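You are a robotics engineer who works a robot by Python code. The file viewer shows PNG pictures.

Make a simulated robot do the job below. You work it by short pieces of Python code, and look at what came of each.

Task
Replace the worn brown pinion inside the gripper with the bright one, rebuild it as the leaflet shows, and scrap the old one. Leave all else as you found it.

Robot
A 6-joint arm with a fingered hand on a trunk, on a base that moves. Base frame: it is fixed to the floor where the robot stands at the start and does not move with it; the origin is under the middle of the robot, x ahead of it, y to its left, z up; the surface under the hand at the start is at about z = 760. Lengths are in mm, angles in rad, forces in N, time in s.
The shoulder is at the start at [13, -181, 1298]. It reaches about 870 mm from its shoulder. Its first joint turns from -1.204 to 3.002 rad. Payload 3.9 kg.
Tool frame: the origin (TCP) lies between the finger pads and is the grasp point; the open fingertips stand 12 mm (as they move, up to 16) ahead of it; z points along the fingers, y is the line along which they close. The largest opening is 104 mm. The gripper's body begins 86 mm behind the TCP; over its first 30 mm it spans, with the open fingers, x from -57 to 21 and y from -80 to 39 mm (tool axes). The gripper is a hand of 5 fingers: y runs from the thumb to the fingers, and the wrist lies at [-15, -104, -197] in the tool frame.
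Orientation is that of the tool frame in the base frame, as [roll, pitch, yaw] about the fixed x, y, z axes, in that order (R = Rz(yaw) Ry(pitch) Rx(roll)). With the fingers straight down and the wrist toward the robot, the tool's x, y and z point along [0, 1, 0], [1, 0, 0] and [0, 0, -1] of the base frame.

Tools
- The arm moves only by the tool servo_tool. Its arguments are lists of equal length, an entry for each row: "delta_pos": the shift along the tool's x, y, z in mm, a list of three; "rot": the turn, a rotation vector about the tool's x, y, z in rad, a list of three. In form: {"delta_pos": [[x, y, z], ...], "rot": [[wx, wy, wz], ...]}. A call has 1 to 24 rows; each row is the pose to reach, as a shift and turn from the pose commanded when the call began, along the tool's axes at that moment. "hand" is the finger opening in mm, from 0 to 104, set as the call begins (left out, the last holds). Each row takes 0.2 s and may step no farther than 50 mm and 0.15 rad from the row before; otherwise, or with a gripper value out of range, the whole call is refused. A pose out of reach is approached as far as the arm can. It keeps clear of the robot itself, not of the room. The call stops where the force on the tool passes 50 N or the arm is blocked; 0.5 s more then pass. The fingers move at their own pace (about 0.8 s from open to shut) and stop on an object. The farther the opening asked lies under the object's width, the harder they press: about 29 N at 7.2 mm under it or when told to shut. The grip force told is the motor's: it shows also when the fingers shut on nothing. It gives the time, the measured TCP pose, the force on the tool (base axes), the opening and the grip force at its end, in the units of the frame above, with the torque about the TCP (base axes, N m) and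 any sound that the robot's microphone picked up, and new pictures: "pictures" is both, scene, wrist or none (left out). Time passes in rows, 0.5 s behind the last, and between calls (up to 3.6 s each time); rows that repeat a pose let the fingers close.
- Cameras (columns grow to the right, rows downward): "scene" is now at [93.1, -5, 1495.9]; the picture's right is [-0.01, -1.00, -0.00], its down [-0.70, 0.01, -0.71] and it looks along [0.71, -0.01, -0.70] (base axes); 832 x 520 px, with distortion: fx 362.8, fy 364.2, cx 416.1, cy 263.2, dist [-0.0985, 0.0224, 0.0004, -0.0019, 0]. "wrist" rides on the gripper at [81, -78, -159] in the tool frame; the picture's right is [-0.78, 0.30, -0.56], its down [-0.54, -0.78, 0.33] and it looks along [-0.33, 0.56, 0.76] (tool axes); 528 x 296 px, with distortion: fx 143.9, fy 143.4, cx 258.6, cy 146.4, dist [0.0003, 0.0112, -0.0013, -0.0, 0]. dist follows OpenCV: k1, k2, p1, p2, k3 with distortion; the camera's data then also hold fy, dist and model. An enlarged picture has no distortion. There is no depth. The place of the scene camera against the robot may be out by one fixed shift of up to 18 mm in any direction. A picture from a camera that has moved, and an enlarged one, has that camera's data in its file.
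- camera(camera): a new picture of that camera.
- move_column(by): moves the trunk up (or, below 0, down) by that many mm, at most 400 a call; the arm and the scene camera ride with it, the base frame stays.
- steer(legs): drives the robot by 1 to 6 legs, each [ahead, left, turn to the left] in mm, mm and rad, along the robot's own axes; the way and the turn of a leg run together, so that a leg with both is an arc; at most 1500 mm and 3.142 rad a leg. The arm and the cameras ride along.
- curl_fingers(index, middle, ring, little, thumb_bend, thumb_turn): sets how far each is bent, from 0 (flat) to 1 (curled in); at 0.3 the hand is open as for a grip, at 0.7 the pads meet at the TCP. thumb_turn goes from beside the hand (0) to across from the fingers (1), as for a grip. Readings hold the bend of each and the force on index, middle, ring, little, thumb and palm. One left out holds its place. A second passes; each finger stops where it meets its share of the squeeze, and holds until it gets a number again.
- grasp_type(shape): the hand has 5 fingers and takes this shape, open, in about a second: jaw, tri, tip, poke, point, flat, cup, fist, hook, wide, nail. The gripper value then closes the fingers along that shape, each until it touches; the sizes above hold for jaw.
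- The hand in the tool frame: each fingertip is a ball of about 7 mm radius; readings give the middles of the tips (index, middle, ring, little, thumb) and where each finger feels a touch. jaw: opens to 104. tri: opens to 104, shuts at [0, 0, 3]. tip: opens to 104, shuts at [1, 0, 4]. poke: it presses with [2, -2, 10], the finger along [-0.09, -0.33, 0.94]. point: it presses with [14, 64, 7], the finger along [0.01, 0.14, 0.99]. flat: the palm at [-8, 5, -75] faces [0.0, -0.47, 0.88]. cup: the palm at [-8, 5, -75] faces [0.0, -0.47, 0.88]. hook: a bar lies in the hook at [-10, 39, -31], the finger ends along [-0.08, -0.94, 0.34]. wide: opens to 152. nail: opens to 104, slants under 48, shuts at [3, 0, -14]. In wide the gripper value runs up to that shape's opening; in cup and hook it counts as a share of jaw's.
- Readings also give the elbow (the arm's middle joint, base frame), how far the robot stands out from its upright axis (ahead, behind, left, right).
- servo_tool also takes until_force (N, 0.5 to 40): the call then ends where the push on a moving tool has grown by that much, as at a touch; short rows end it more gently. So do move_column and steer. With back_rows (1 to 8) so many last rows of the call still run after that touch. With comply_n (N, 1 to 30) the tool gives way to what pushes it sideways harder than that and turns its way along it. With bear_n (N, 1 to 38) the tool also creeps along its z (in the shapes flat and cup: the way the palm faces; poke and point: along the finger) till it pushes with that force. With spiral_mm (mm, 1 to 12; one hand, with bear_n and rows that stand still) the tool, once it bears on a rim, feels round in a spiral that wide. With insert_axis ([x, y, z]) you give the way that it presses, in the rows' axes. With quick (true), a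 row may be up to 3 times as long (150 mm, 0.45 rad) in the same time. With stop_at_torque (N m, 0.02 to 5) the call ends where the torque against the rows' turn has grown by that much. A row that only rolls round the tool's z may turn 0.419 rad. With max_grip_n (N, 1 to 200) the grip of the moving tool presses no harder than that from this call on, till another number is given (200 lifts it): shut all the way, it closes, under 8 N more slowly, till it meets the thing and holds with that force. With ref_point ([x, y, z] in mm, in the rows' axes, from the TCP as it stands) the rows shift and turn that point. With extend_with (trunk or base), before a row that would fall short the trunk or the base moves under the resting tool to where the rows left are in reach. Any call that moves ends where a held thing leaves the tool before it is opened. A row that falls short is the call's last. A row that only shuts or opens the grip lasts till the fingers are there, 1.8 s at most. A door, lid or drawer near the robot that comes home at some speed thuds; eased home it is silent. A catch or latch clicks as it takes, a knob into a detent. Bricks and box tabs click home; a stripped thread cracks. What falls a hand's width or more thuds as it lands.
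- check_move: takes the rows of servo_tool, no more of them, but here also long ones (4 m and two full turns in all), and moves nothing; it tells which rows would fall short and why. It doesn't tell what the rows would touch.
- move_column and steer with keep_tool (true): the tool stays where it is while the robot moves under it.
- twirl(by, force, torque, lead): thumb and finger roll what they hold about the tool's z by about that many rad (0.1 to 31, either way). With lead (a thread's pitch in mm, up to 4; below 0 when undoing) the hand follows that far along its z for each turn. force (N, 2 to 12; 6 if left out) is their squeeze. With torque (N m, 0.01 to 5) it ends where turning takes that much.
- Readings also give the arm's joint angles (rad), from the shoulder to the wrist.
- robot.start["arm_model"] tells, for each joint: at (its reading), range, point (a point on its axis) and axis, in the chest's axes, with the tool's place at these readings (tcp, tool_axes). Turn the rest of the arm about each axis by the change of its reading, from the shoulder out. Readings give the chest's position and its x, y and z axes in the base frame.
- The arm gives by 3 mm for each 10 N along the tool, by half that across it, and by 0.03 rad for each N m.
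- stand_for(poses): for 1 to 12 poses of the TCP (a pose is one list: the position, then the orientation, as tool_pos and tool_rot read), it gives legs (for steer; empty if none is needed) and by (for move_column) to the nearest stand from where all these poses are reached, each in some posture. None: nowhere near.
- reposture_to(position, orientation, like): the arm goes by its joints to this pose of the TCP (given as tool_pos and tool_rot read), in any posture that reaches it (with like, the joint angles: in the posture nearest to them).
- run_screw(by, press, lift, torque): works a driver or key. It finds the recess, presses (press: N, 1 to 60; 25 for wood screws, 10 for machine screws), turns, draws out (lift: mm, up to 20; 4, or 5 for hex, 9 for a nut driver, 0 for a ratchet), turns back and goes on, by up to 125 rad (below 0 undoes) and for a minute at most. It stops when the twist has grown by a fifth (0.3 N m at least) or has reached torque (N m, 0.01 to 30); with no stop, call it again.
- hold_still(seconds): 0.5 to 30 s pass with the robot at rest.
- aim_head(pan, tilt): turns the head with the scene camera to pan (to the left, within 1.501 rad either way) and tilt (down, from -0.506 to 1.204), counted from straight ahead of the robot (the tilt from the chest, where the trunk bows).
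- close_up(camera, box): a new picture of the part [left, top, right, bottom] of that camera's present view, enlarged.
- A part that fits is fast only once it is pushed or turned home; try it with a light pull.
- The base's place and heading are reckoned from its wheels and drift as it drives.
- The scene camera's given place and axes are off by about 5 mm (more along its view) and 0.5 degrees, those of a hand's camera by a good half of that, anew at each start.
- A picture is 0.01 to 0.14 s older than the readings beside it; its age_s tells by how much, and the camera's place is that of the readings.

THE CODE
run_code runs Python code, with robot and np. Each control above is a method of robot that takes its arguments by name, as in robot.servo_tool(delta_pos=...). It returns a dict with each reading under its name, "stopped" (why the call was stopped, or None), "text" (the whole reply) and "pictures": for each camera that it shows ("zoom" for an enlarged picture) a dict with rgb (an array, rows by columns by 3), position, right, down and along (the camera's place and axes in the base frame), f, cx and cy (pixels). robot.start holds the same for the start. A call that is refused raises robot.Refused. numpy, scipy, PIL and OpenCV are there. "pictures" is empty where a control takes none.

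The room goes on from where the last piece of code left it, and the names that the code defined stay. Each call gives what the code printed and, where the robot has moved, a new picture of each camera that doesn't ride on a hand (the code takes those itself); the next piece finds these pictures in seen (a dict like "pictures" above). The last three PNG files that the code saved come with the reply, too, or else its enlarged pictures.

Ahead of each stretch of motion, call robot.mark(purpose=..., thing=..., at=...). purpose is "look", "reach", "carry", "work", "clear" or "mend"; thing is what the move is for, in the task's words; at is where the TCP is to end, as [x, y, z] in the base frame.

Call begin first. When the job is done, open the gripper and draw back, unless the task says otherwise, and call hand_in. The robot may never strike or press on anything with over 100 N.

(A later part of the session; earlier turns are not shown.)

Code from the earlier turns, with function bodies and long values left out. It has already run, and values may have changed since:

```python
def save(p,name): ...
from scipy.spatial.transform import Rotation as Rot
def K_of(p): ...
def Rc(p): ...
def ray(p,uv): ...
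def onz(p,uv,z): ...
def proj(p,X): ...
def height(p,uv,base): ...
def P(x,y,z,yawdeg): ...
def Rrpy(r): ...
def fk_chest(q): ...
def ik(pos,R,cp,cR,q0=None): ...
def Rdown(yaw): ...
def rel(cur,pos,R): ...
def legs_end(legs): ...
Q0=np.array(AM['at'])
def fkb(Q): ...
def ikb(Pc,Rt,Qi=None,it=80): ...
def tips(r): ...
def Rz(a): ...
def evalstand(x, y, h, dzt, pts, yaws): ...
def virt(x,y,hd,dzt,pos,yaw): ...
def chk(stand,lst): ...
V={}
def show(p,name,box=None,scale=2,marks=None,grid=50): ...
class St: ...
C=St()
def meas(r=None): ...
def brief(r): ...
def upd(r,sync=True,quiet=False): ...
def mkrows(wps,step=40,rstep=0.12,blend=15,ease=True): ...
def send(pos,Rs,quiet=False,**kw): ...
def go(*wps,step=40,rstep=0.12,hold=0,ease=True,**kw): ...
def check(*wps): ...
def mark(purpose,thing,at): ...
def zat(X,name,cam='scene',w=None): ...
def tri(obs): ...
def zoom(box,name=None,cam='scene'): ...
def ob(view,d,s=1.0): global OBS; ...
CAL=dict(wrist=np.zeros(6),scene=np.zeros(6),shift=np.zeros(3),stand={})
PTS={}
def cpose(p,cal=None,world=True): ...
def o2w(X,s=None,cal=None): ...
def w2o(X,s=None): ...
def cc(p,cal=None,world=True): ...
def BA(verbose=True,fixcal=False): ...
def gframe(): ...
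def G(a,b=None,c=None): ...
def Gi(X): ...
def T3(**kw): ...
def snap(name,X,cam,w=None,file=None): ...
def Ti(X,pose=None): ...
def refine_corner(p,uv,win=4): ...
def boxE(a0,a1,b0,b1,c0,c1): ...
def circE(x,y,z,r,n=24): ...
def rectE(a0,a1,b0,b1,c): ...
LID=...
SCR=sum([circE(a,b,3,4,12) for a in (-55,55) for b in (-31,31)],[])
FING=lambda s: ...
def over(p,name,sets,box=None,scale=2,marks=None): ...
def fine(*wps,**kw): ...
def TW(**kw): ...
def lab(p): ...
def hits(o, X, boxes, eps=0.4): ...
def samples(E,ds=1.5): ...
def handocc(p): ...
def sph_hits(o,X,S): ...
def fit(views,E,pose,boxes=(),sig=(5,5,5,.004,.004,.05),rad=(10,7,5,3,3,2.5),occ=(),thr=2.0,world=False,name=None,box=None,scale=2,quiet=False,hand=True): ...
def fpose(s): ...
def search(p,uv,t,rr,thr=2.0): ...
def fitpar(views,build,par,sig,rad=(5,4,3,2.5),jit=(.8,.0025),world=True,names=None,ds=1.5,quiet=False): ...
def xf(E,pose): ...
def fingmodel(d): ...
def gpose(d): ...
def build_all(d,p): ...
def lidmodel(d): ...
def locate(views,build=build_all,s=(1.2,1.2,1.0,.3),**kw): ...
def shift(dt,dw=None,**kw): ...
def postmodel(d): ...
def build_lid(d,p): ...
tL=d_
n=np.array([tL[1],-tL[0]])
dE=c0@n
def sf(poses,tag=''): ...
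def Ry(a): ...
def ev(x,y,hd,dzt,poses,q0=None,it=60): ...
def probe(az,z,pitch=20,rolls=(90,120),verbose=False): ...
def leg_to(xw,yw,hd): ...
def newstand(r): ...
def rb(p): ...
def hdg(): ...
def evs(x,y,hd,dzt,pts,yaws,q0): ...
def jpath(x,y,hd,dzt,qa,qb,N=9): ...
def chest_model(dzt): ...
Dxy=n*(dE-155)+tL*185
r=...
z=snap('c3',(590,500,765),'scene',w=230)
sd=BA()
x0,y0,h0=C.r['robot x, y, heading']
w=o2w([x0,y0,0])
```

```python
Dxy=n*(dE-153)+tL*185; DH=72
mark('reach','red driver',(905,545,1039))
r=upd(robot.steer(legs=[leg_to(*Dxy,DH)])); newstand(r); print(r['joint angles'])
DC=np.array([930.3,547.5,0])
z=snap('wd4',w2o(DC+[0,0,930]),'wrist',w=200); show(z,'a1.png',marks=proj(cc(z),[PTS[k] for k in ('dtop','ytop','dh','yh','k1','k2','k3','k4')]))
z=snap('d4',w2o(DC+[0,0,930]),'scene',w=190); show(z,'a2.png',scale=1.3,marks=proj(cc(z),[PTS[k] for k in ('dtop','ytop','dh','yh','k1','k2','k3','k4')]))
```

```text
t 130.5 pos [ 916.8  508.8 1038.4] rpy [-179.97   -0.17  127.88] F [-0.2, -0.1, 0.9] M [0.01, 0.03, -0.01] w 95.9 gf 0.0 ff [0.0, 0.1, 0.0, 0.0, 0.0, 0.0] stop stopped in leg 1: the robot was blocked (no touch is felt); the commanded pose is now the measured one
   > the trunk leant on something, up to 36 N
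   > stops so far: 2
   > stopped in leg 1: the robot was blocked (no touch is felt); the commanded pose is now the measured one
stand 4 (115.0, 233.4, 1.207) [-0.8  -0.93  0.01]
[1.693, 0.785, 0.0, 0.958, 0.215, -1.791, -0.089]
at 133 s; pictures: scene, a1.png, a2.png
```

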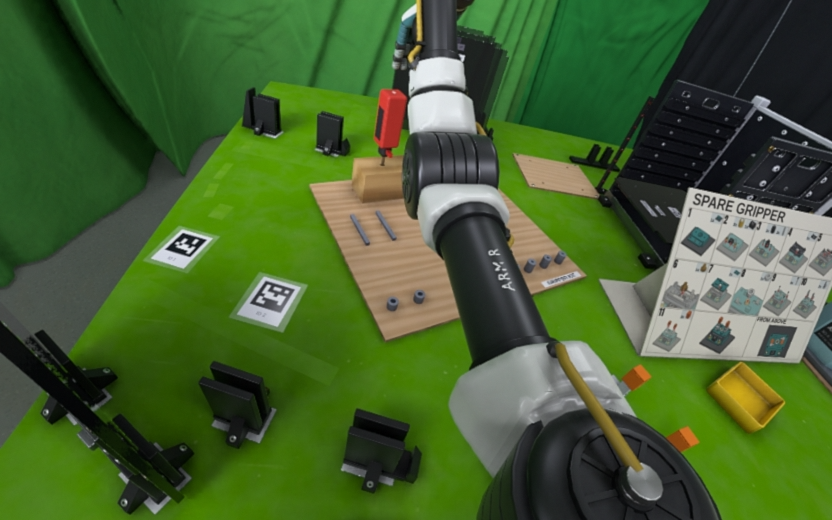

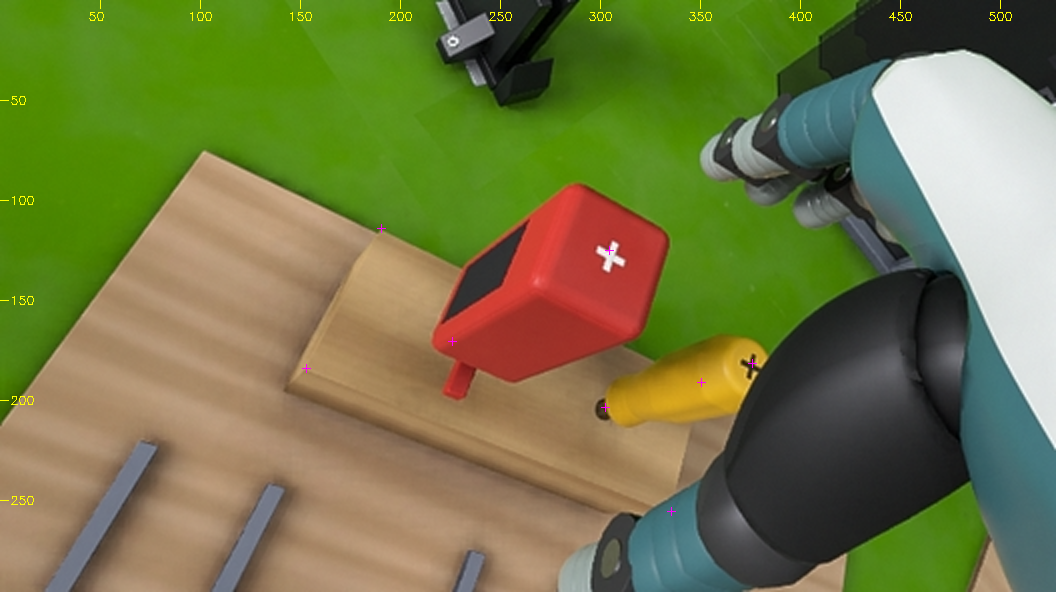

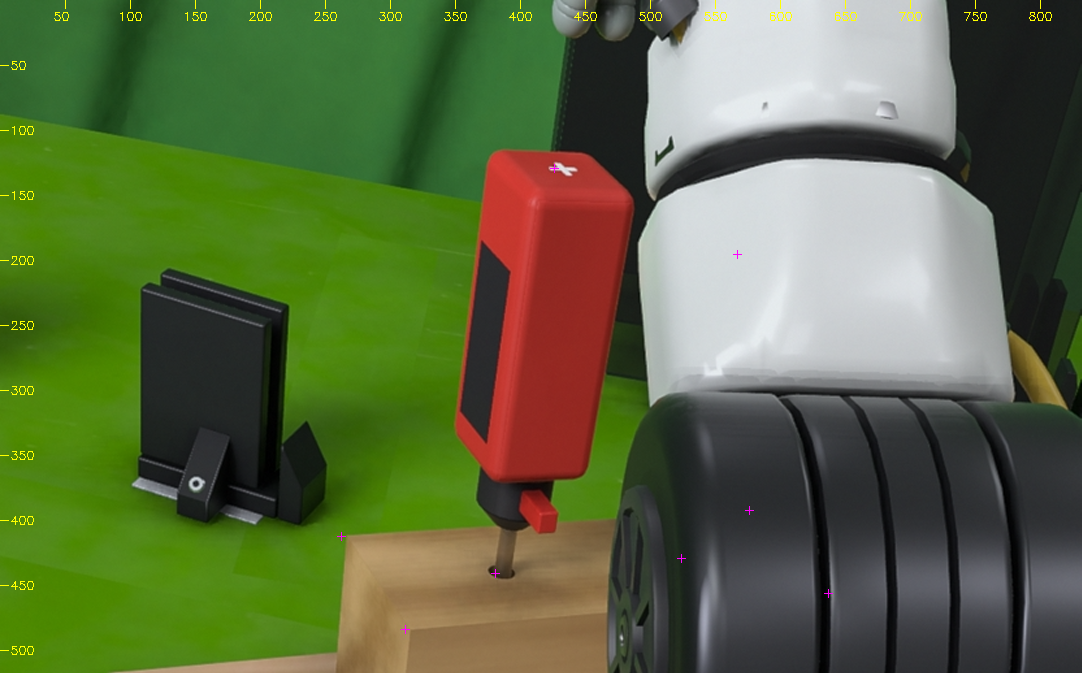

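```python
ob('d4',dict(dtop=(432,129.5),dh=(385.5,440),k1=(315.5,484),k3=(266.5,411.5)),1.2)
ob('wd4',dict(dtop=(305.3,128.3),ytop=(376,183),yh=(301.5,204.5),k3=(190.5,115.5)),1.0)
sd=BA()
x0,y0,h0=C.r['robot x, y, heading']; w=o2w([x0,y0,0]); print('robot world',w,np.degrees(h0+CAL['stand'][4][2]),'gap',dE-w[:2]@n,'v',w[:2]@tL)
def rr_sil(w,d,r,z0,z1,camo):
    """silhouette verticals of a rounded box, camera camo in its frame"""
    t=np.linspace(0,2*np.pi,360,endpoint=False); pts=np.c_[np.sign(np.cos(t))*(w-r)+r*np.cos(t),np.sign(np.sin(t))*(d-r)+r*np.sin(t)]
    v=pts-camo[:2]; a0=np.arctan2(-camo[1],-camo[0]); a=(np.arctan2(v[:,1],v[:,0])-a0+np.pi)%(2*np.pi)-np.pi
    return [(np.r_[pts[i],z0],np.r_[pts[i],z1]) for i in (a.argmin(),a.argmax())]
def dpose(d): return np.array([d['x'],d['y'],d['z']]),Rot.from_rotvec([np.radians(d['rx']),np.radians(d['ry']),0]).as_matrix()@Rz(np.radians(d['yaw']))
def cyl_sil(r,z0,z1,camo,c=(0,0)):
    v=camo[:2]-c; D=np.linalg.norm(v); a=np.arctan2(v[1],v[0]); b=np.arccos(r/D)
    return [(np.array([c[0]+r*np.cos(a+s*b),c[1]+r*np.sin(a+s*b),z0]),np.array([c[0]+r*np.cos(a+s*b),c[1]+r*np.sin(a+s*b),z1])) for s in (1,-1)]
def build_drv(d,p,world=True):
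    o,R=dpose(d); co=(cpose(p,None,world)[0]-o)@R     # origin: middle of the top, y away from the robot
    E=rr_sil(d['w'],d['d'],d['r'],-8,-d['h']+8,co)
    for s in (1,-1):
        if co[0]*s>d['w']: E+=[(np.array([s*(d['w']+.3),y,z0]),np.array([s*(d['w']+.3),y2,z1])) for (y,z0,y2,z1) in [(-d['pd'],-d['pz0'],d['pd'],-d['pz0']),(-d['pd'],-d['pz1'],d['pd'],-d['pz1']),(-d['pd'],-d['pz0'],-d['pd'],-d['pz1']),(d['pd'],-d['pz0'],d['pd'],-d['pz1'])]]
    if not p.get('noshaft'): E+=cyl_sil(d['sr'],-d['h']-29,-d['h']-d.get('sl',42),co)+cyl_sil(d['cr'],-d['h']-6,-d['h']-17,co)
    B=[(-d['w']+1.5,d['w']-1.5,-d['d']+1.5,d['d']-1.5,-d['h']+1,-1),(-9,9,-9,9,-d['h']-20,-d['h'])]
    return xf(E,(o,R)),[((o,R),B)]
DR=dict(x=PTS['dtop'][0],y=PTS['dtop'][1],z=PTS['dtop'][2],rx=0,ry=0,yaw=-47,w=19,d=21,r=5,h=111,pd=15,pz0=32,pz1=101,sr=3,cr=14)
for k in ('wd3','wd4'): V[k]['noshaft']=True
vs=[V[k] for k in ('d1','d3','d4','wd3','wd4')]
DR=fitpar(vs,build_drv,DR,dict(x=1,y=1,z=.5,rx=1,ry=1,yaw=3,w=2,d=2,r=1.5,pd=2,pz0=3,pz1=3,sr=.5,cr=1),rad=(8,6,4,3,2.5),names=[None,'a1.png',None,None,'a2.png'],jit=(.7,.002))
for z_ in (950,960,1030):
    check((w2o([930.3,547.3,z_]),Rdown(132.5)))
```

```text
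cost 75.26291950716343 404
wrist [ 0.14 -0.1   1.96] [-0.09  0.14 -0.09] sd [0.47 0.47 0.98]
scene [  2.83   6.65 -11.87] [-0.35 -0.   -0.64] shift [ 1.68 -4.14 -3.02]
stand 0 [-0.09 -1.34] -0.3324842801231712
stand 3 [-0.83 -1.73] 0.6915607054357249
stand 4 [-1.22 -0.97] 0.7792192860798776
{'b0': 2.4, 'c1': 0.5, 'c3': 0.5, 'd0': 3.8, 'd1': 1.4, 'd3': 1.4, 'd4': 0.8, 'g0b': 3.7, 'g1': 3.7, 'h0': 0.6, 'h1': 0.5, 'w1': 3.5, 'w2': 1.4, 'wc1': 0.4, 'wd3': 0.7, 'wd4': 1.1, 'wh1': 0.6, 'wt1': 0.5, 'fix0hand1i': 6.2, 'fix1hand1t': 3.3, 'fix2whand1': 2.4, 'fix3whand1': 2.3, 'fix4whand1': 4.9, 'fix5whand1t': 5.0, 'fix6hand0': 1.5, 'fix7w2': 1.0, 'fix8w2': 2.3, 'fix9g2': 1.7, 'fix10g2': 3.8, 'fix11g2': 2.2}
robot world [113.78 232.43   0.  ] 69.93522515837024 gap 151.44286729412292 v 184.51262303773794
n [259, 251, 257, 243, 244] med 0.23 x=929.90(0.62) y=545.87(0.43) z=996.52(0.49) rx=0.65(0.12) ry=0.10(0.21) yaw=-47.68(0.22) w=21.18(0.10) d=19.37(0.88) r=6.08(1.11) pd=13.30(0.16) pz0=29.95(0.79) pz1=103.06(0.88) sr=3.20(0.21) cr=14.33(0.26)
every row is in reach
every row is in reach
every row is in reach
at 136 s; pictures: scene, a1.png, a2.png
```

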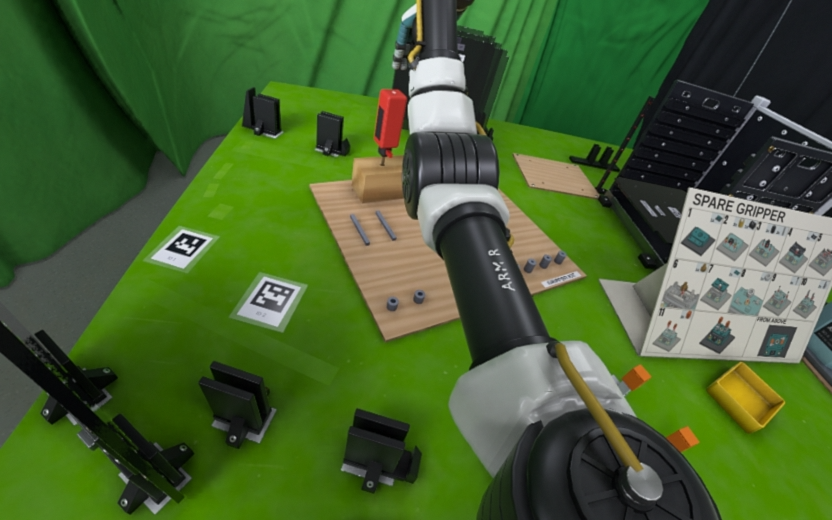

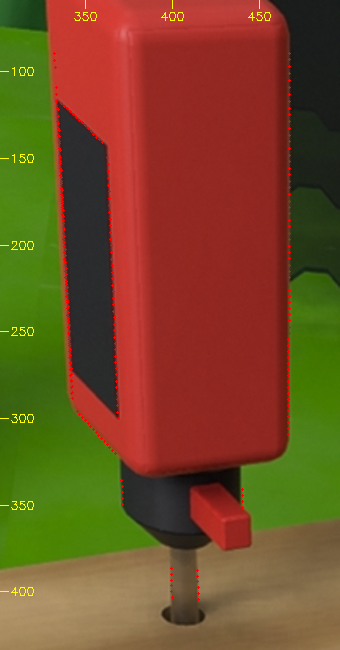

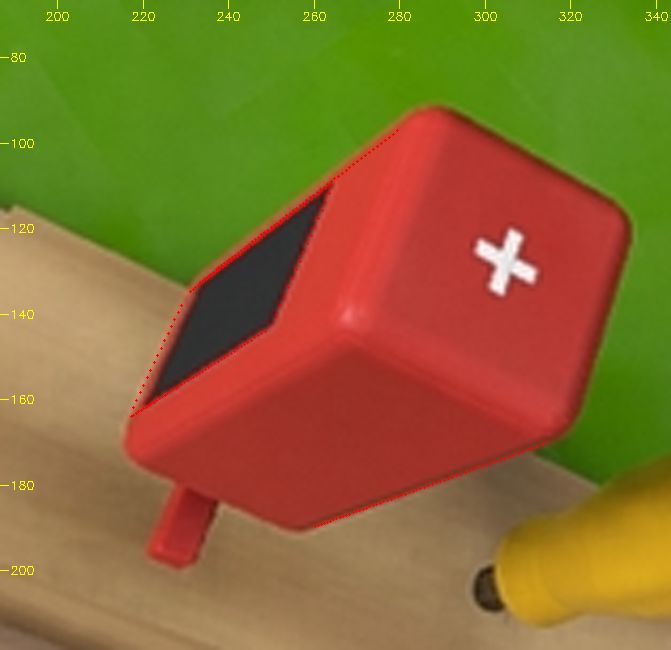

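```python
def Rw(yaw): return Rdown(yaw-np.degrees(CAL['stand'].get(C.stand,np.zeros(3))[2]))   # world yaw -> readings' frame
o,R=dpose(DR); RD=Rw(DR['yaw']+180); top=w2o(o)
tgt=top+RD@[1.5,0,48]
mark('reach','red driver',tgt)
C.p,C.R=meas()
r=go((top+RD@[1.5,0,-32],RD),(top+RD@[1.5,0,25],RD),step=20,hand=72); print(r['fingertips'],r['chest position'])
z=snap('wd5',top+[0,0,-50],'wrist',w=200); z['noshaft']=True
def loc_drv(views,sig=None,**kw):
    d=fitpar(views,build_drv,DR,sig or dict(x=2,y=2,z=.7,rx=.7,ry=.7,yaw=1),rad=(8,6,4,3,2.5),jit=None,**kw); return d
d=loc_drv([z],names=['a1.png']); o,R=dpose(d); print('top in tool',Ti(w2o(o)))
```

```text
t 137.5 pos [934.9 535.7 971.7] rpy [179.91   0.06 131.21] F [0.2, 1.1, -0.3] M [0.0, -0.01, 0.04] w 74.1 gf 0.0 ff [0.0, 0.0, 0.1, 0.0, 0.1, 0.0] stop None
   > joints allow a turn about the tool's z of: [1.222, -0.349]
   > the trunk leant on something, up to 6 N
   > stops so far: 2
[[5.4, 43.4, 4.0], [-11.3, 43.3, 3.8], [-26.6, 43.4, -0.7], [-42.0, 42.9, -12.6], [0.0, -43.3, 2.9]] [132.7, 266.7, 1038.6]
n [213] med 0.26 x=929.40(0.68) y=546.76(0.37) z=996.31(0.65) rx=0.27(0.30) ry=-0.19(0.48) yaw=-48.43(0.47)
top in tool [  0.72   0.58 -24.61]
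at 137 s; pictures: scene, a1.png
```

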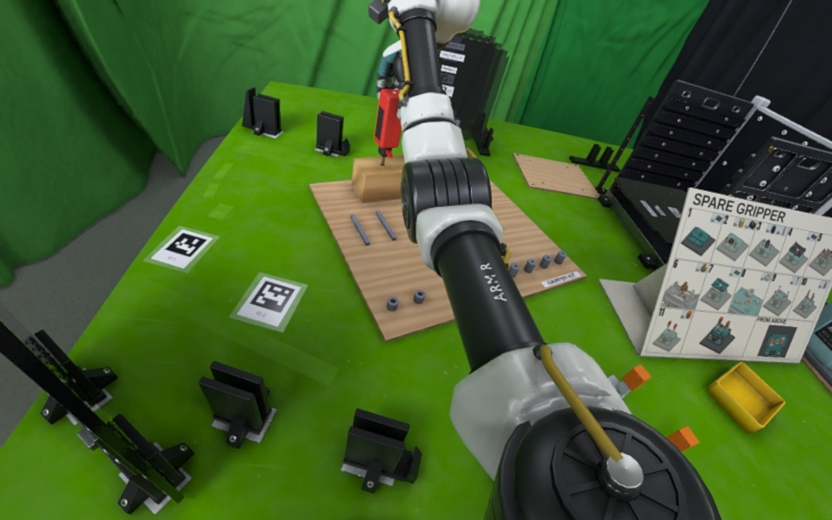

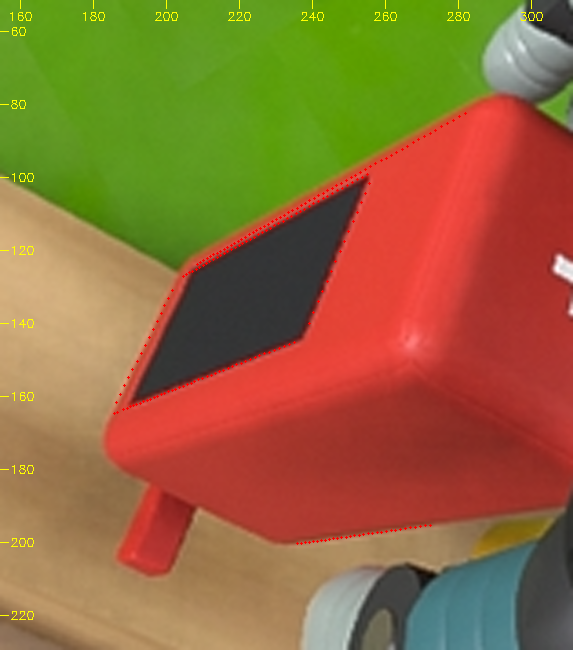

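```python
mark('mend','red driver',meas()[0])
r=upd(robot.steer(legs=[[-3.8,4.7,0]],keep_tool=True)); newstand(r); print(r['joint angles'],r['chest position'])
z=snap('wd6',top+[0,0,-50],'wrist',w=230); z['noshaft']=True
show(z,'a2.png',marks=proj(cc(z),[PTS[k] for k in ('dtop','ytop','dh','yh','k1','k2','k3','k4')]))
d=loc_drv([z]); o,R=dpose(d); print('top in tool',Ti(w2o(o)))
```

```text
t 138.8 pos [936.  535.4 970.4] rpy [179.91   0.   131.21] F [-0.3, -0.4, 0.3] M [0.02, 0.02, 0.0] w 74.5 gf 0.1 ff [0.0, 0.0, 0.1, 0.0, 0.1, 0.0] stop None
   > the trunk leant on something, up to 5 N
   > stops so far: 2
stand 5 (107.6, 231.8, 1.208) [-1.2  -1.07  0.01]
[1.607, 0.778, 0.0, 0.838, 0.284, -1.604, -0.127] [127.8, 264.9, 1039.5]
n [215] med 0.24 x=928.55(0.72) y=547.09(0.40) z=996.31(0.66) rx=0.25(0.32) ry=-0.12(0.51) yaw=-48.42(0.51)
top in tool [  2.5   -0.46 -25.91]
at 139 s; pictures: scene, a2.png
```

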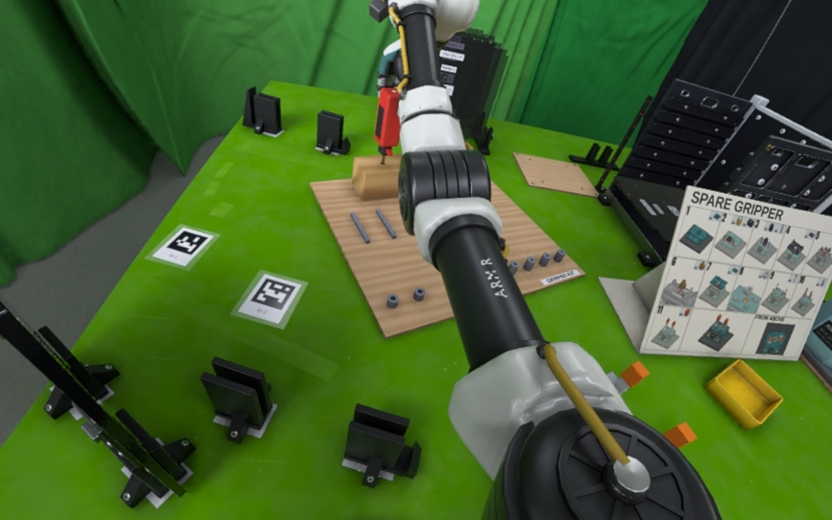

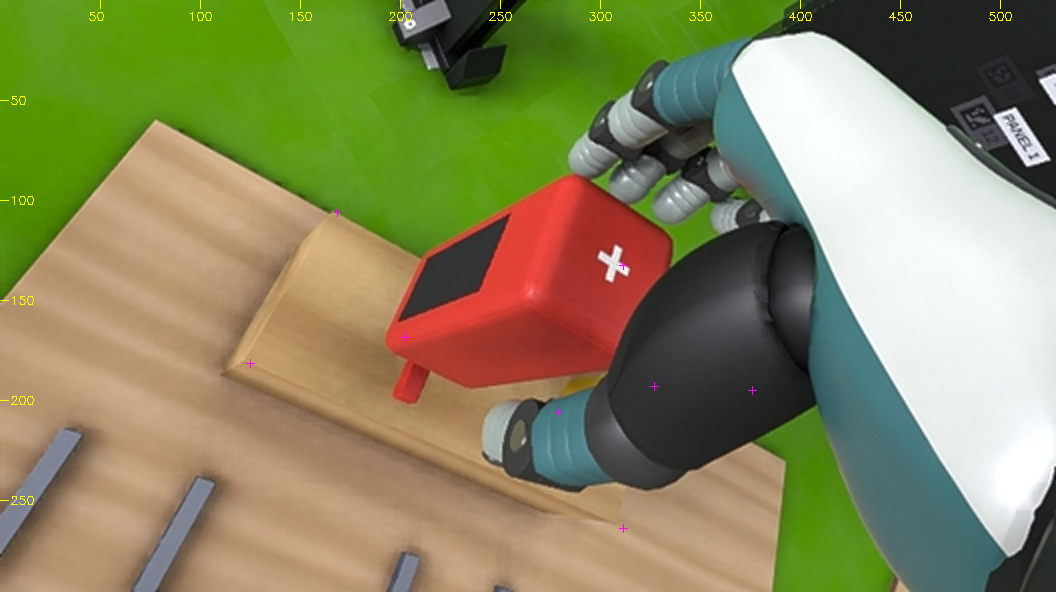

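```python
mark('reach','red driver',C.p+C.R@[3.3,-0.5,22])
r=shift([3.3,-0.5,22],[0,0,-0.008],step=10,hand=58)
z=snap('wd7',top+[0,0,-50],'wrist',w=230); z['noshaft']=True
d=loc_drv([z]); o,R=dpose(d); t=Ti(w2o(o)); print('top in tool',t)
dt=np.r_[(t-[-1.3,0,0])[:2]*0.7,0] if np.linalg.norm((t-[-1.3,0,0])[:2])>1.5 else np.zeros(3)
r=shift(dt,hand=0,max_grip_n=200,hold=6); print(r['fingertips'])
z=snap('wd8',top+[0,0,-50],'wrist',w=230); z['noshaft']=True
d=loc_drv([z],sig=dict(x=2,y=2,z=.7,rx=2,ry=2,yaw=3)); o,R=dpose(d); t=Ti(w2o(o)); print('top in tool',t); show(z,'a1.png')
```

```text
t 140.0 pos [932.4 536.8 948.7] rpy [-179.97    0.11  131.84] F [0.1, -0.4, -0.3] M [0.01, -0.03, -0.01] w 57.3 gf 0.0 ff [0.0, 0.0, 0.1, 0.0, 0.0, 0.1] stop None
   > joints allow a turn about the tool's z of: [1.222, -0.349]
   > stops so far: 2
n [182] med 0.36 x=929.24(0.80) y=546.18(0.42) z=996.36(0.67) rx=0.21(0.34) ry=-0.12(0.56) yaw=-48.38(0.60)
top in tool [ -2.17   1.14 -47.66]
t 142.6 pos [932.3 536.9 948.6] rpy [-179.97    0.    131.84] F [-0.3, 0.8, 0.1] M [0.01, 0.02, 0.02] w 30.1 gf 29.5 ff [16.6, 9.0, 2.1, 0.0, 27.9, 0.0] stop None
   > mean force: [0.15, 0.08, 0.05]
   > touch: [[7.0, 21.1, 4.3], [-10.3, 20.6, 4.2], [-23.7, 16.8, 0.5], -, [0.7, -20.6, 3.3]]
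   > joints allow a turn about the tool's z of: [1.222, -0.349]
   > stops so far: 2
[[6.0, 25.1, 3.9], [-11.0, 25.3, 3.9], [-28.8, 17.3, 0.6], [-42.6, 19.2, -12.7], [1.4, -25.6, 3.2]]
n [183] med 0.49 x=928.27(0.97) y=546.84(0.42) z=996.33(0.68) rx=-0.13(0.38) ry=-2.17(0.77) yaw=-48.27(0.73)
top in tool [ -1.08   0.88 -47.73]
at 143 s; pictures: scene, a1.png
```

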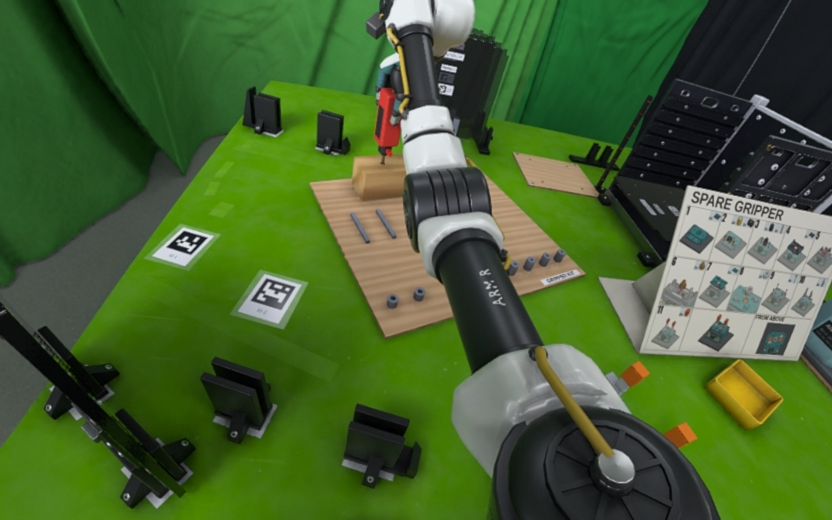

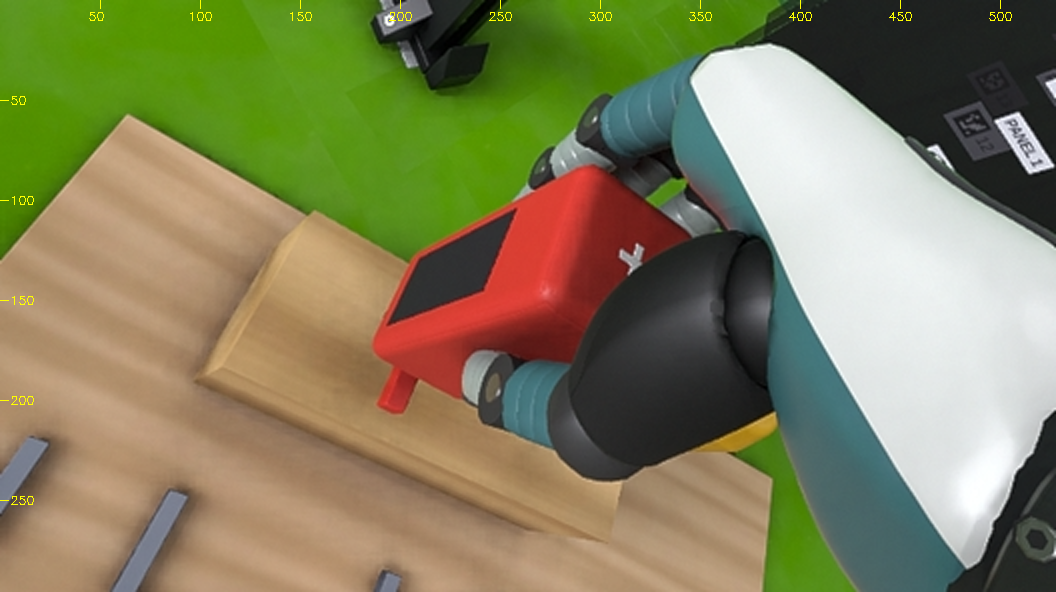

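```python
GRIP_D=meas(); 
up=C.p+[0,0,78]
mark('carry','red driver',up)
if 'every row' in check((C.p+[0,0,40],),(up,)):
    r=go((up,),step=14); print(r['joint angles'],r['fingertips'])
    z=snap('d9',C.p+C.R@[0,0,120],'scene',w=139); show(z,'a1.png',scale=1.3)
    z=snap('wd9',C.p+C.R@[0,0,140],'wrist',w=88); show(z,'a2.png')
```

```text
every row is in reach
t 145.0 pos [ 932.7  537.1 1029.8] rpy [-179.97    0.11  131.84] F [-0.6, 0.4, -3.7] M [0.02, 0.01, 0.0] w 29.2 gf 28.9 ff [16.3, 10.6, 2.5, 0.0, 28.4, 0.0] stop None
   > touch: [[6.5, 20.7, 4.2], [-10.8, 20.9, 4.2], [-22.3, 18.5, -1.1], -, [0.3, -20.8, 2.4]]
   > joints allow a turn about the tool's z of: [0.873, -0.175]
   > stops so far: 2
[1.885, 0.71, 0.0, 0.609, 0.101, -1.597, -0.213] [[5.9, 25.5, 4.2], [-11.0, 25.3, 3.9], [-27.0, 16.9, -0.4], [-42.6, 19.2, -12.7], [0.4, -25.8, 2.8]]
at 145 s; pictures: scene, a1.png, a2.png
```

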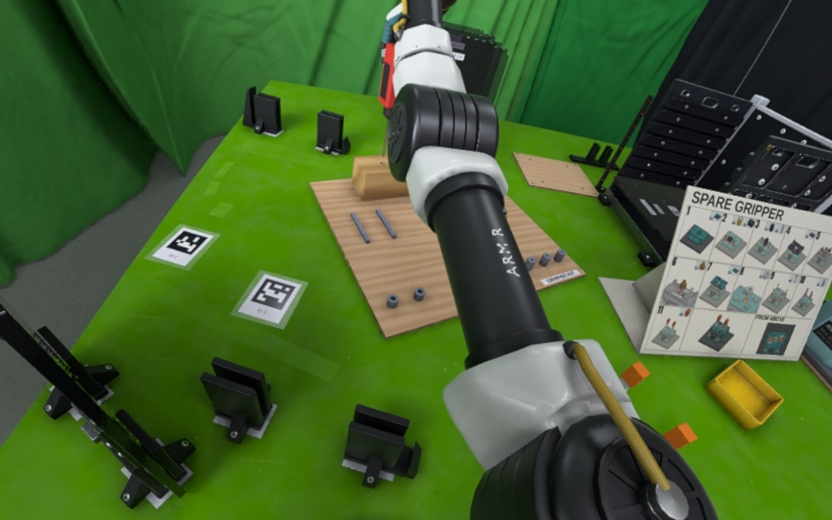

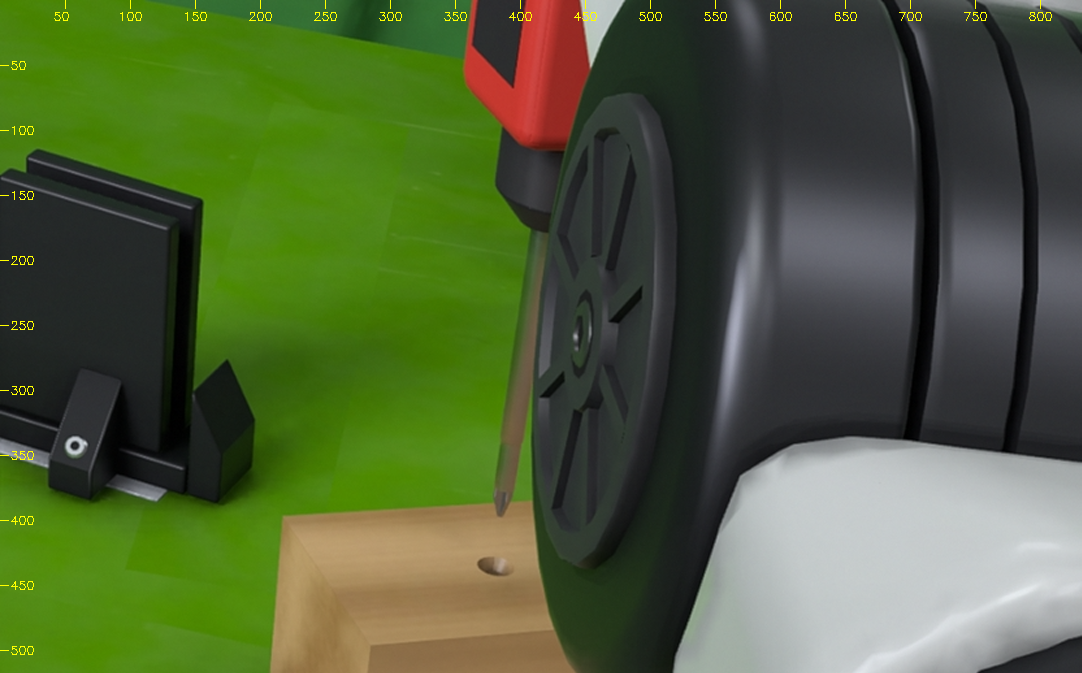

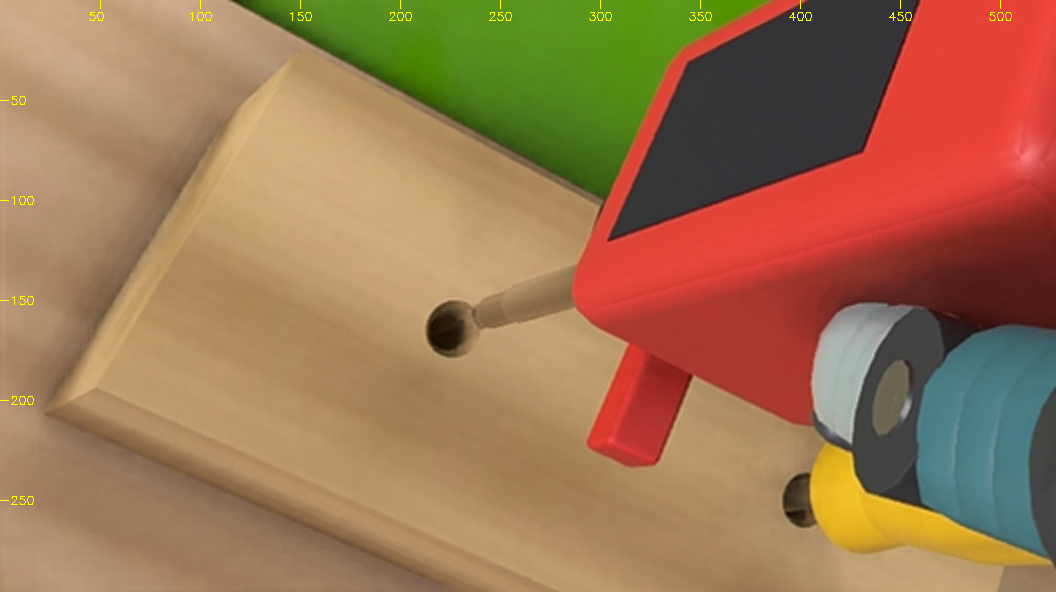

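```python
def cr(p): return cc(p,{k:v for k,v in CAL.items() if k!='jit'},world=False)   # corrected camera in the readings' frame
X,e=tri([(cr(V['d9']),(384.5,397)),(cr(V['wd9']),(236.5,160.5))]); print('tip',X,e,'in tool',Ti(X))
H_,e=tri([(cr(V['d9']),(380.7,435.3)),(cr(V['wd9']),(225.7,164))]); print('hole',H_,e,'in tool',Ti(H_), w2o(PTS['dh']))
TIP=Ti(X); HOLE_IN_TOOL_AT_PICK=Ti(H_)
L=TIP[2]
scr=[G(a,b,0)*[1,1,0]+[0,0,z+L] for (a,b,z) in [(-55,31,905),(-55,-31,905),(55,-31,905),(55,31,905),(-55,-31,852),(55,-31,852),(55,31,852)]]
hol=[(805,223,795+L),(898,124,795+L),(898,124,850+L),(805,223,850+L)]
res=[]
for hd in (90,98,106):
  for gap in (215,245,275):
    for v in range(-510,-329,30):
        c=n*(dE-gap)+tL*v; yaws=np.arange(hd+30,hd+181,10)
        if np.hypot(gap+103,v+518)<340: continue
        m=evs(c[0],c[1],hd,55,scr+hol,yaws,Q0); ms=m[:7].min(0); mh=m[7:].min(0)
        res.append((min(ms.max(),mh.max()),hd,gap,v,55,c[0],c[1],ms.max(),yaws[ms.argmax()],mh.max(),yaws[mh.argmax()]))
res.sort(reverse=True)
for r in res[:8]: print(np.array(r))
```

```text
tip [933.65 537.76 857.35] 0.14330338645018967 in tool [  0.2    1.26 172.45]
hole [934.86 537.65 841.  ] 0.29137576436959056 in tool [ -0.66   2.08 188.8 ] [934.84 537.69 840.66]
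[   0.25   98.    245.   -450.     55.    225.71 -399.1     0.25  228.      0.41  138.  ]
[   0.23  106.    245.   -480.     55.    235.2  -427.56    0.23  256.      0.32  146.  ]
[   0.23   98.    275.   -420.     55.    187.76 -380.13    0.23  248.      0.24  138.  ]
[   0.19   98.    245.   -420.     55.    216.22 -370.64    0.19  248.      0.52  128.  ]
[   0.18   90.    245.   -420.     55.    216.22 -370.64    0.18  200.      0.41  140.  ]
[   0.17   90.    275.   -390.     55.    178.27 -351.67    0.2   220.      0.17  140.  ]
[   0.17   90.    275.   -360.     55.    168.78 -323.21    0.17  240.      0.5   130.  ]
[   0.14   90.    245.   -390.     55.    206.73 -342.18    0.14  220.      0.67  130.  ]
at 145 s; pictures: none, as the robot has not moved
```

```python
qn=np.array(C.r['joint angles']); x0,y0,h0=C.r['robot x, y, heading']; hd0=np.degrees(h0)
TRV=rb([620,-450,1010]); TRY=hd0+64; print(TRV)
pts_=[(meas()[0]*(1-t)+TRV*t,131.8*(1-t)+TRY*t) for t in (.25,.5,.75,1)]
Q,err,m,sv,el=ev(x0,y0,hd0,-250,pts_,q0=qn); print(np.c_[Q,err,m,sv,el])
bx=np.array([x0,y0])-n*92; T2=TRV-np.r_[n*92,0]
for d in (-250,-170,-100,-30,55):
    Q,err,m,sv,el=ev(*bx,hd0,d,[(T2,TRY)],q0=Q[-1]); print(d,np.c_[Q,err,m,sv,el])
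Sxy=n*(dE-252)+tL*(-440); SH=98; print(Sxy)
TS=np.r_[Sxy,0]+Rz(np.radians(SH))@[620,-450,1010]; print('hand at S',TS,Gi(TS))
for yw in (215,230,245):
    Q,err,m,sv,el=ev(*Sxy,SH,55,[(p,yw) for p in scr],q0=Q0); print(yw,m,sv,err.max())
for yw in (125,140,155):
    Q,err,m,sv,el=ev(*Sxy,SH,55,[(p,yw) for p in hol],q0=Q0); print(yw,m,sv,err.max(),Q[:,1])
```

```text
[ 748.34  651.74 1010.  ]
[[   1.66    0.7     0.      0.96    0.22   -1.76   -0.07    0.      0.25   48.99  595.44  402.68 1020.71]
 [   1.54    0.64    0.      1.18    0.24   -1.86    0.04    0.      0.15   61.39  584.93  415.21  988.52]
 [   1.48    0.56    0.      1.32    0.2    -1.94    0.12    0.      0.07   70.35  567.48  434.43  967.02]
 [   1.45    0.45    0.      1.41    0.12   -1.99    0.17    0.      0.01   78.35  542.73  458.9   951.8 ]]
-250 [[  1.45   0.45   0.     1.41   0.12  -1.99   0.17   0.     0.01  78.35 455.46 429.8  951.8 ]]
-170 [[  1.15   0.44   0.     1.39   0.14  -1.8    0.23   0.     0.2   82.67 436.22 384.96 988.88]]
-100 [[   0.96    0.42    0.      1.34    0.14   -1.63    0.26    0.      0.38   86.41  419.25  355.   1028.94]]
-30 [[   0.82    0.4     0.      1.25    0.12   -1.45    0.28    0.      0.55   88.19  402.58  333.38 1076.42]]
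55 [[   0.72    0.36    0.      1.12    0.1    -1.23    0.3     0.      0.77   86.09  386.87  319.02 1139.41]]
[ 215.9  -391.83]
hand at S [ 575.24  284.77 1010.  ] [-86.31 184.75 157.6 ]
215 [0.38 0.27 0.21 0.39 0.4  0.28 0.46] [77.92 70.51 10.61 14.26 78.36 36.1  38.67] 2.496468003233953e-13
230 [0.33 0.26 0.29 0.5  0.37 0.35 0.55] [80.09 74.83 21.54 30.88 81.67 39.54 45.07] 3.619462065229059e-13
245 [0.23 0.19 0.39 0.6  0.29 0.45 0.62] [80.2  80.09 36.08 44.69 85.85 47.49 53.72] 3.478535780980594e-13
125 [0.45 0.79 0.88 0.68] [26.54 43.02 44.72 44.22] 4.392463466740116e-13 [0.61 0.87 0.96 0.65]
140 [0.57 0.81 0.97 0.77] [33.42 39.47 40.57 47.19] 4.742511681076003e-13 [0.66 0.93 1.03 0.71]
155 [0.53 0.72 0.91 0.76] [25.88 29.62 34.33 41.77] 3.829201233125769e-13 [0.7  0.96 1.06 0.76]
at 145 s; pictures: none, as the robot has not moved
```

```python
C.p,C.R=meas()
T1=C.p*.45+TRV*.55; T1[2]=1026; R1=Rdown(133)
Q,err,m,sv,el=ev(*bx,hd0,55,[(T1-np.r_[n*92,0],133)],q0=qn); print(np.c_[Q,err,m,sv,el])
mark('carry','red driver',G(-55,31,190))
if 'every row' in check((T1,R1)):
    r=go((T1,R1),step=35)
    w=o2w([x0,y0,0]); b_=w[:2]-n*94
    r=upd(robot.steer(legs=[leg_to(*b_,hd0+np.degrees(CAL['stand'][C.stand][2]))])); newstand(r)
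    if not r['stopped']:
        r=upd(robot.move_column(by=303,keep_tool=True)); print(r['chest position'],r['chest axes'],r['trunk travel left (down, up)'],r['joint angles'],r['elbow'])
```

```text
[[   0.8     0.54    0.      0.95    0.28   -1.16    0.16    0.      0.84   63.45  434.09  299.49 1175.28]]
every row is in reach
t 147.2 pos [ 833.6  600.7 1025.6] rpy [179.74  -0.17 132.75] F [1.3, -0.4, -3.4] M [0.01, 0.02, 0.05] w 28.4 gf 29.0 ff [16.5, 10.2, 3.6, 0.1, 28.1, 0.1] stop None
   > touch: [[5.8, 21.5, 4.2], [-11.3, 20.8, 3.7], [-21.6, 16.2, -2.1], -, [0.2, -20.9, 2.6]]
   > joints allow a turn about the tool's z of: [1.396, -0.873]
   > stops so far: 2
t 149.0 pos [ 742.4  570.7 1024.1] rpy [179.85  -0.17 132.64] F [0.5, -0.3, -3.3] M [0.02, 0.03, -0.02] w 29.6 gf 28.9 ff [17.4, 9.8, 5.2, 0.0, 28.1, 0.1] stop None
   > touch: [[4.6, 21.1, 4.2], [-10.3, 21.5, 4.2], [-23.2, 15.3, -0.8], -, [0.7, -21.7, 3.0]]
   > stops so far: 2
stand 6 (20.7, 205.0, 1.205) [-0.83 -2.25  0.01]
t 154.1 pos [ 744.1  570.9 1022.8] rpy [179.85  -0.17 132.64] F [0.4, 0.0, -2.7] M [0.03, 0.0, -0.02] w 28.8 gf 29.0 ff [16.9, 10.7, 3.0, 0.1, 28.4, 0.0] stop None
   > touch: [[4.5, 21.2, 4.5], [-9.4, 21.0, 4.6], [-22.6, 18.0, -1.1], -, [-0.2, -21.1, 3.1]]
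   > stops so far: 2
[13.8, 175.7, 1348.9] [[0.3572, 0.934, -0.0021], [-0.934, 0.3572, 0.004], [0.0045, 0.0005, 1.0]] [-453.0, 4.0] [0.792, 0.531, 0.0, 0.967, 0.269, -1.169, 0.169] [425.3, 297.3, 1172.5]
at 154 s; pictures: scene
```

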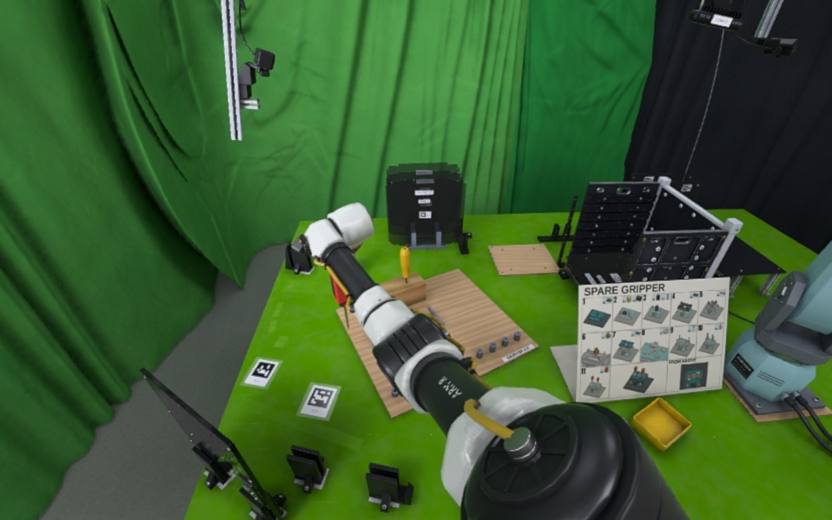

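```python
mark('carry','red driver',(690,280,1024))
r=upd(robot.steer(legs=[leg_to(*Sxy,SH)])); newstand(r)
r=upd(robot.aim_head(pan=-0.68,tilt=0.85),sync=False,quiet=True)
V['s7']=r['pictures']['scene']; V['s7'].update(cam='scene',stand=C.stand)
z=snap('g30',w2o(G(0,0,0)),'scene'); z['brg']=False
over(z,'a1.png',[(LID+SCR,G,(255,0,0))],scale=1.3)
z=snap('h30',w2o([830,195,790]),'scene',w=139); show(z,'a2.png',scale=1.3,marks=proj(cc(z),[PTS[k] for k in ('h1','h2','h3','h4','pin','bR')]))
```

```text
t 158.9 pos [ 685.5  264.3 1023.5] rpy [179.79  -0.23 159.45] F [-0.1, -0.3, -2.5] M [0.02, 0.02, 0.0] w 28.8 gf 29.4 ff [16.6, 10.9, 4.5, 0.1, 28.5, 0.0] stop None
   > touch: [[5.4, 20.2, 4.5], [-12.0, 20.7, 4.9], [-23.6, 15.8, 1.5], -, [0.7, -21.3, 3.9]]
   > stops so far: 2
stand 7 (207.9, -389.6, 1.67) [7.24 0.35 0.01]
at 160 s; pictures: scene, a1.png, a2.png
```

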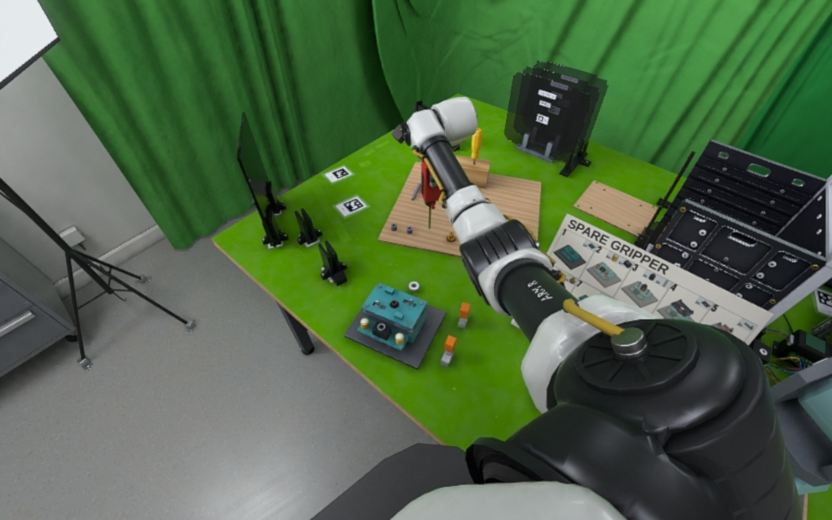

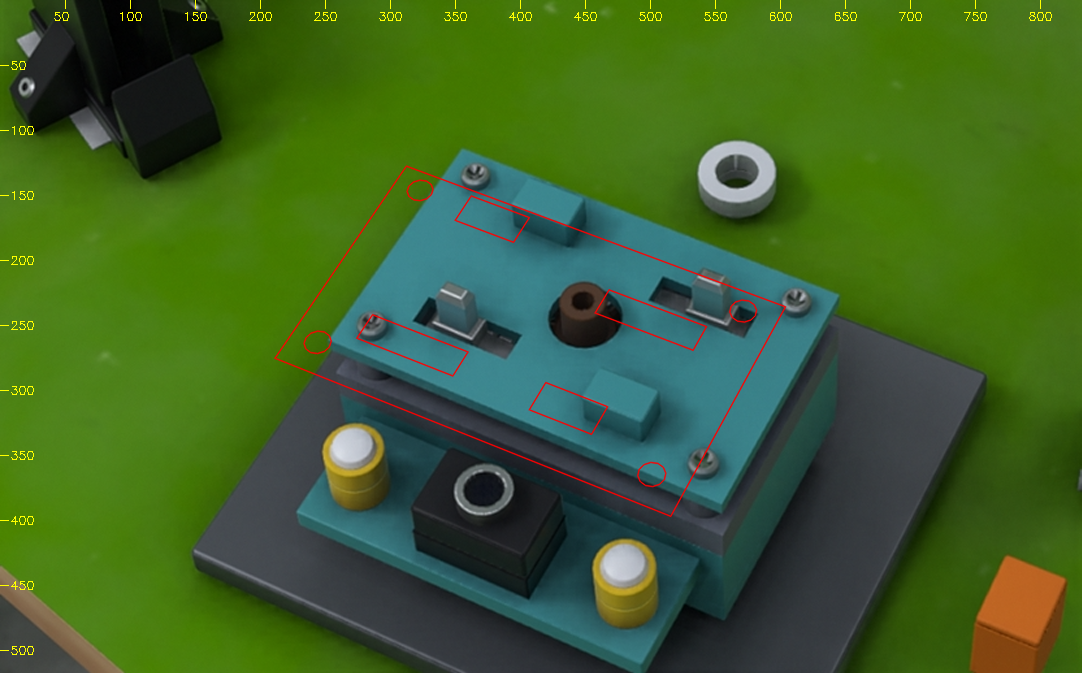

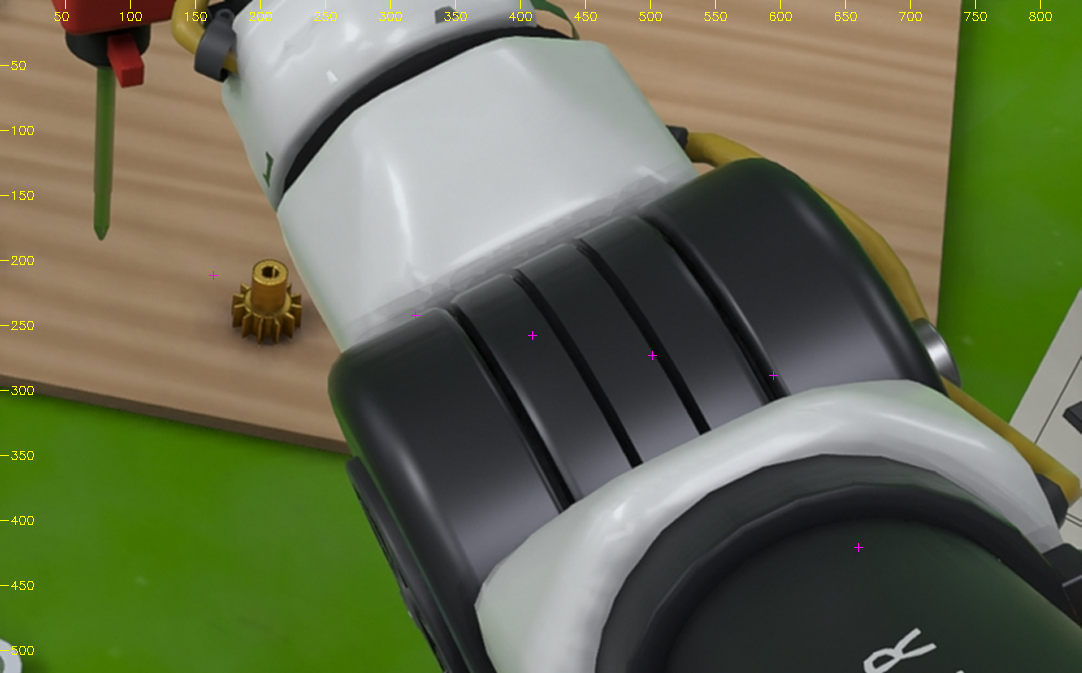

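```python
ob('g30',dict(FL=(254.5,263.5),BL=(355,114.5),BR=(645,226),FR=(556,386),sBL=(365.5,133.5),sFL=(286,248.5),sFR=(541,354.5),sBR=(612.5,230.3)),1.0)
ob('h30',dict(pin=(208,208.5)))
z=snap('c30',w2o([590,490,765]),'scene',w=139); show(z,'a1.png',scale=1.3)
z=snap('wh30',w2o([800,230,790]),'wrist',w=150); show(z,'a2.png')
z=snap('wt30',C.p+C.R@TIP,'wrist',w=70); show(z,'a3.png')
```

```text
at 160 s; pictures: a1.png, a2.png, a3.png
```

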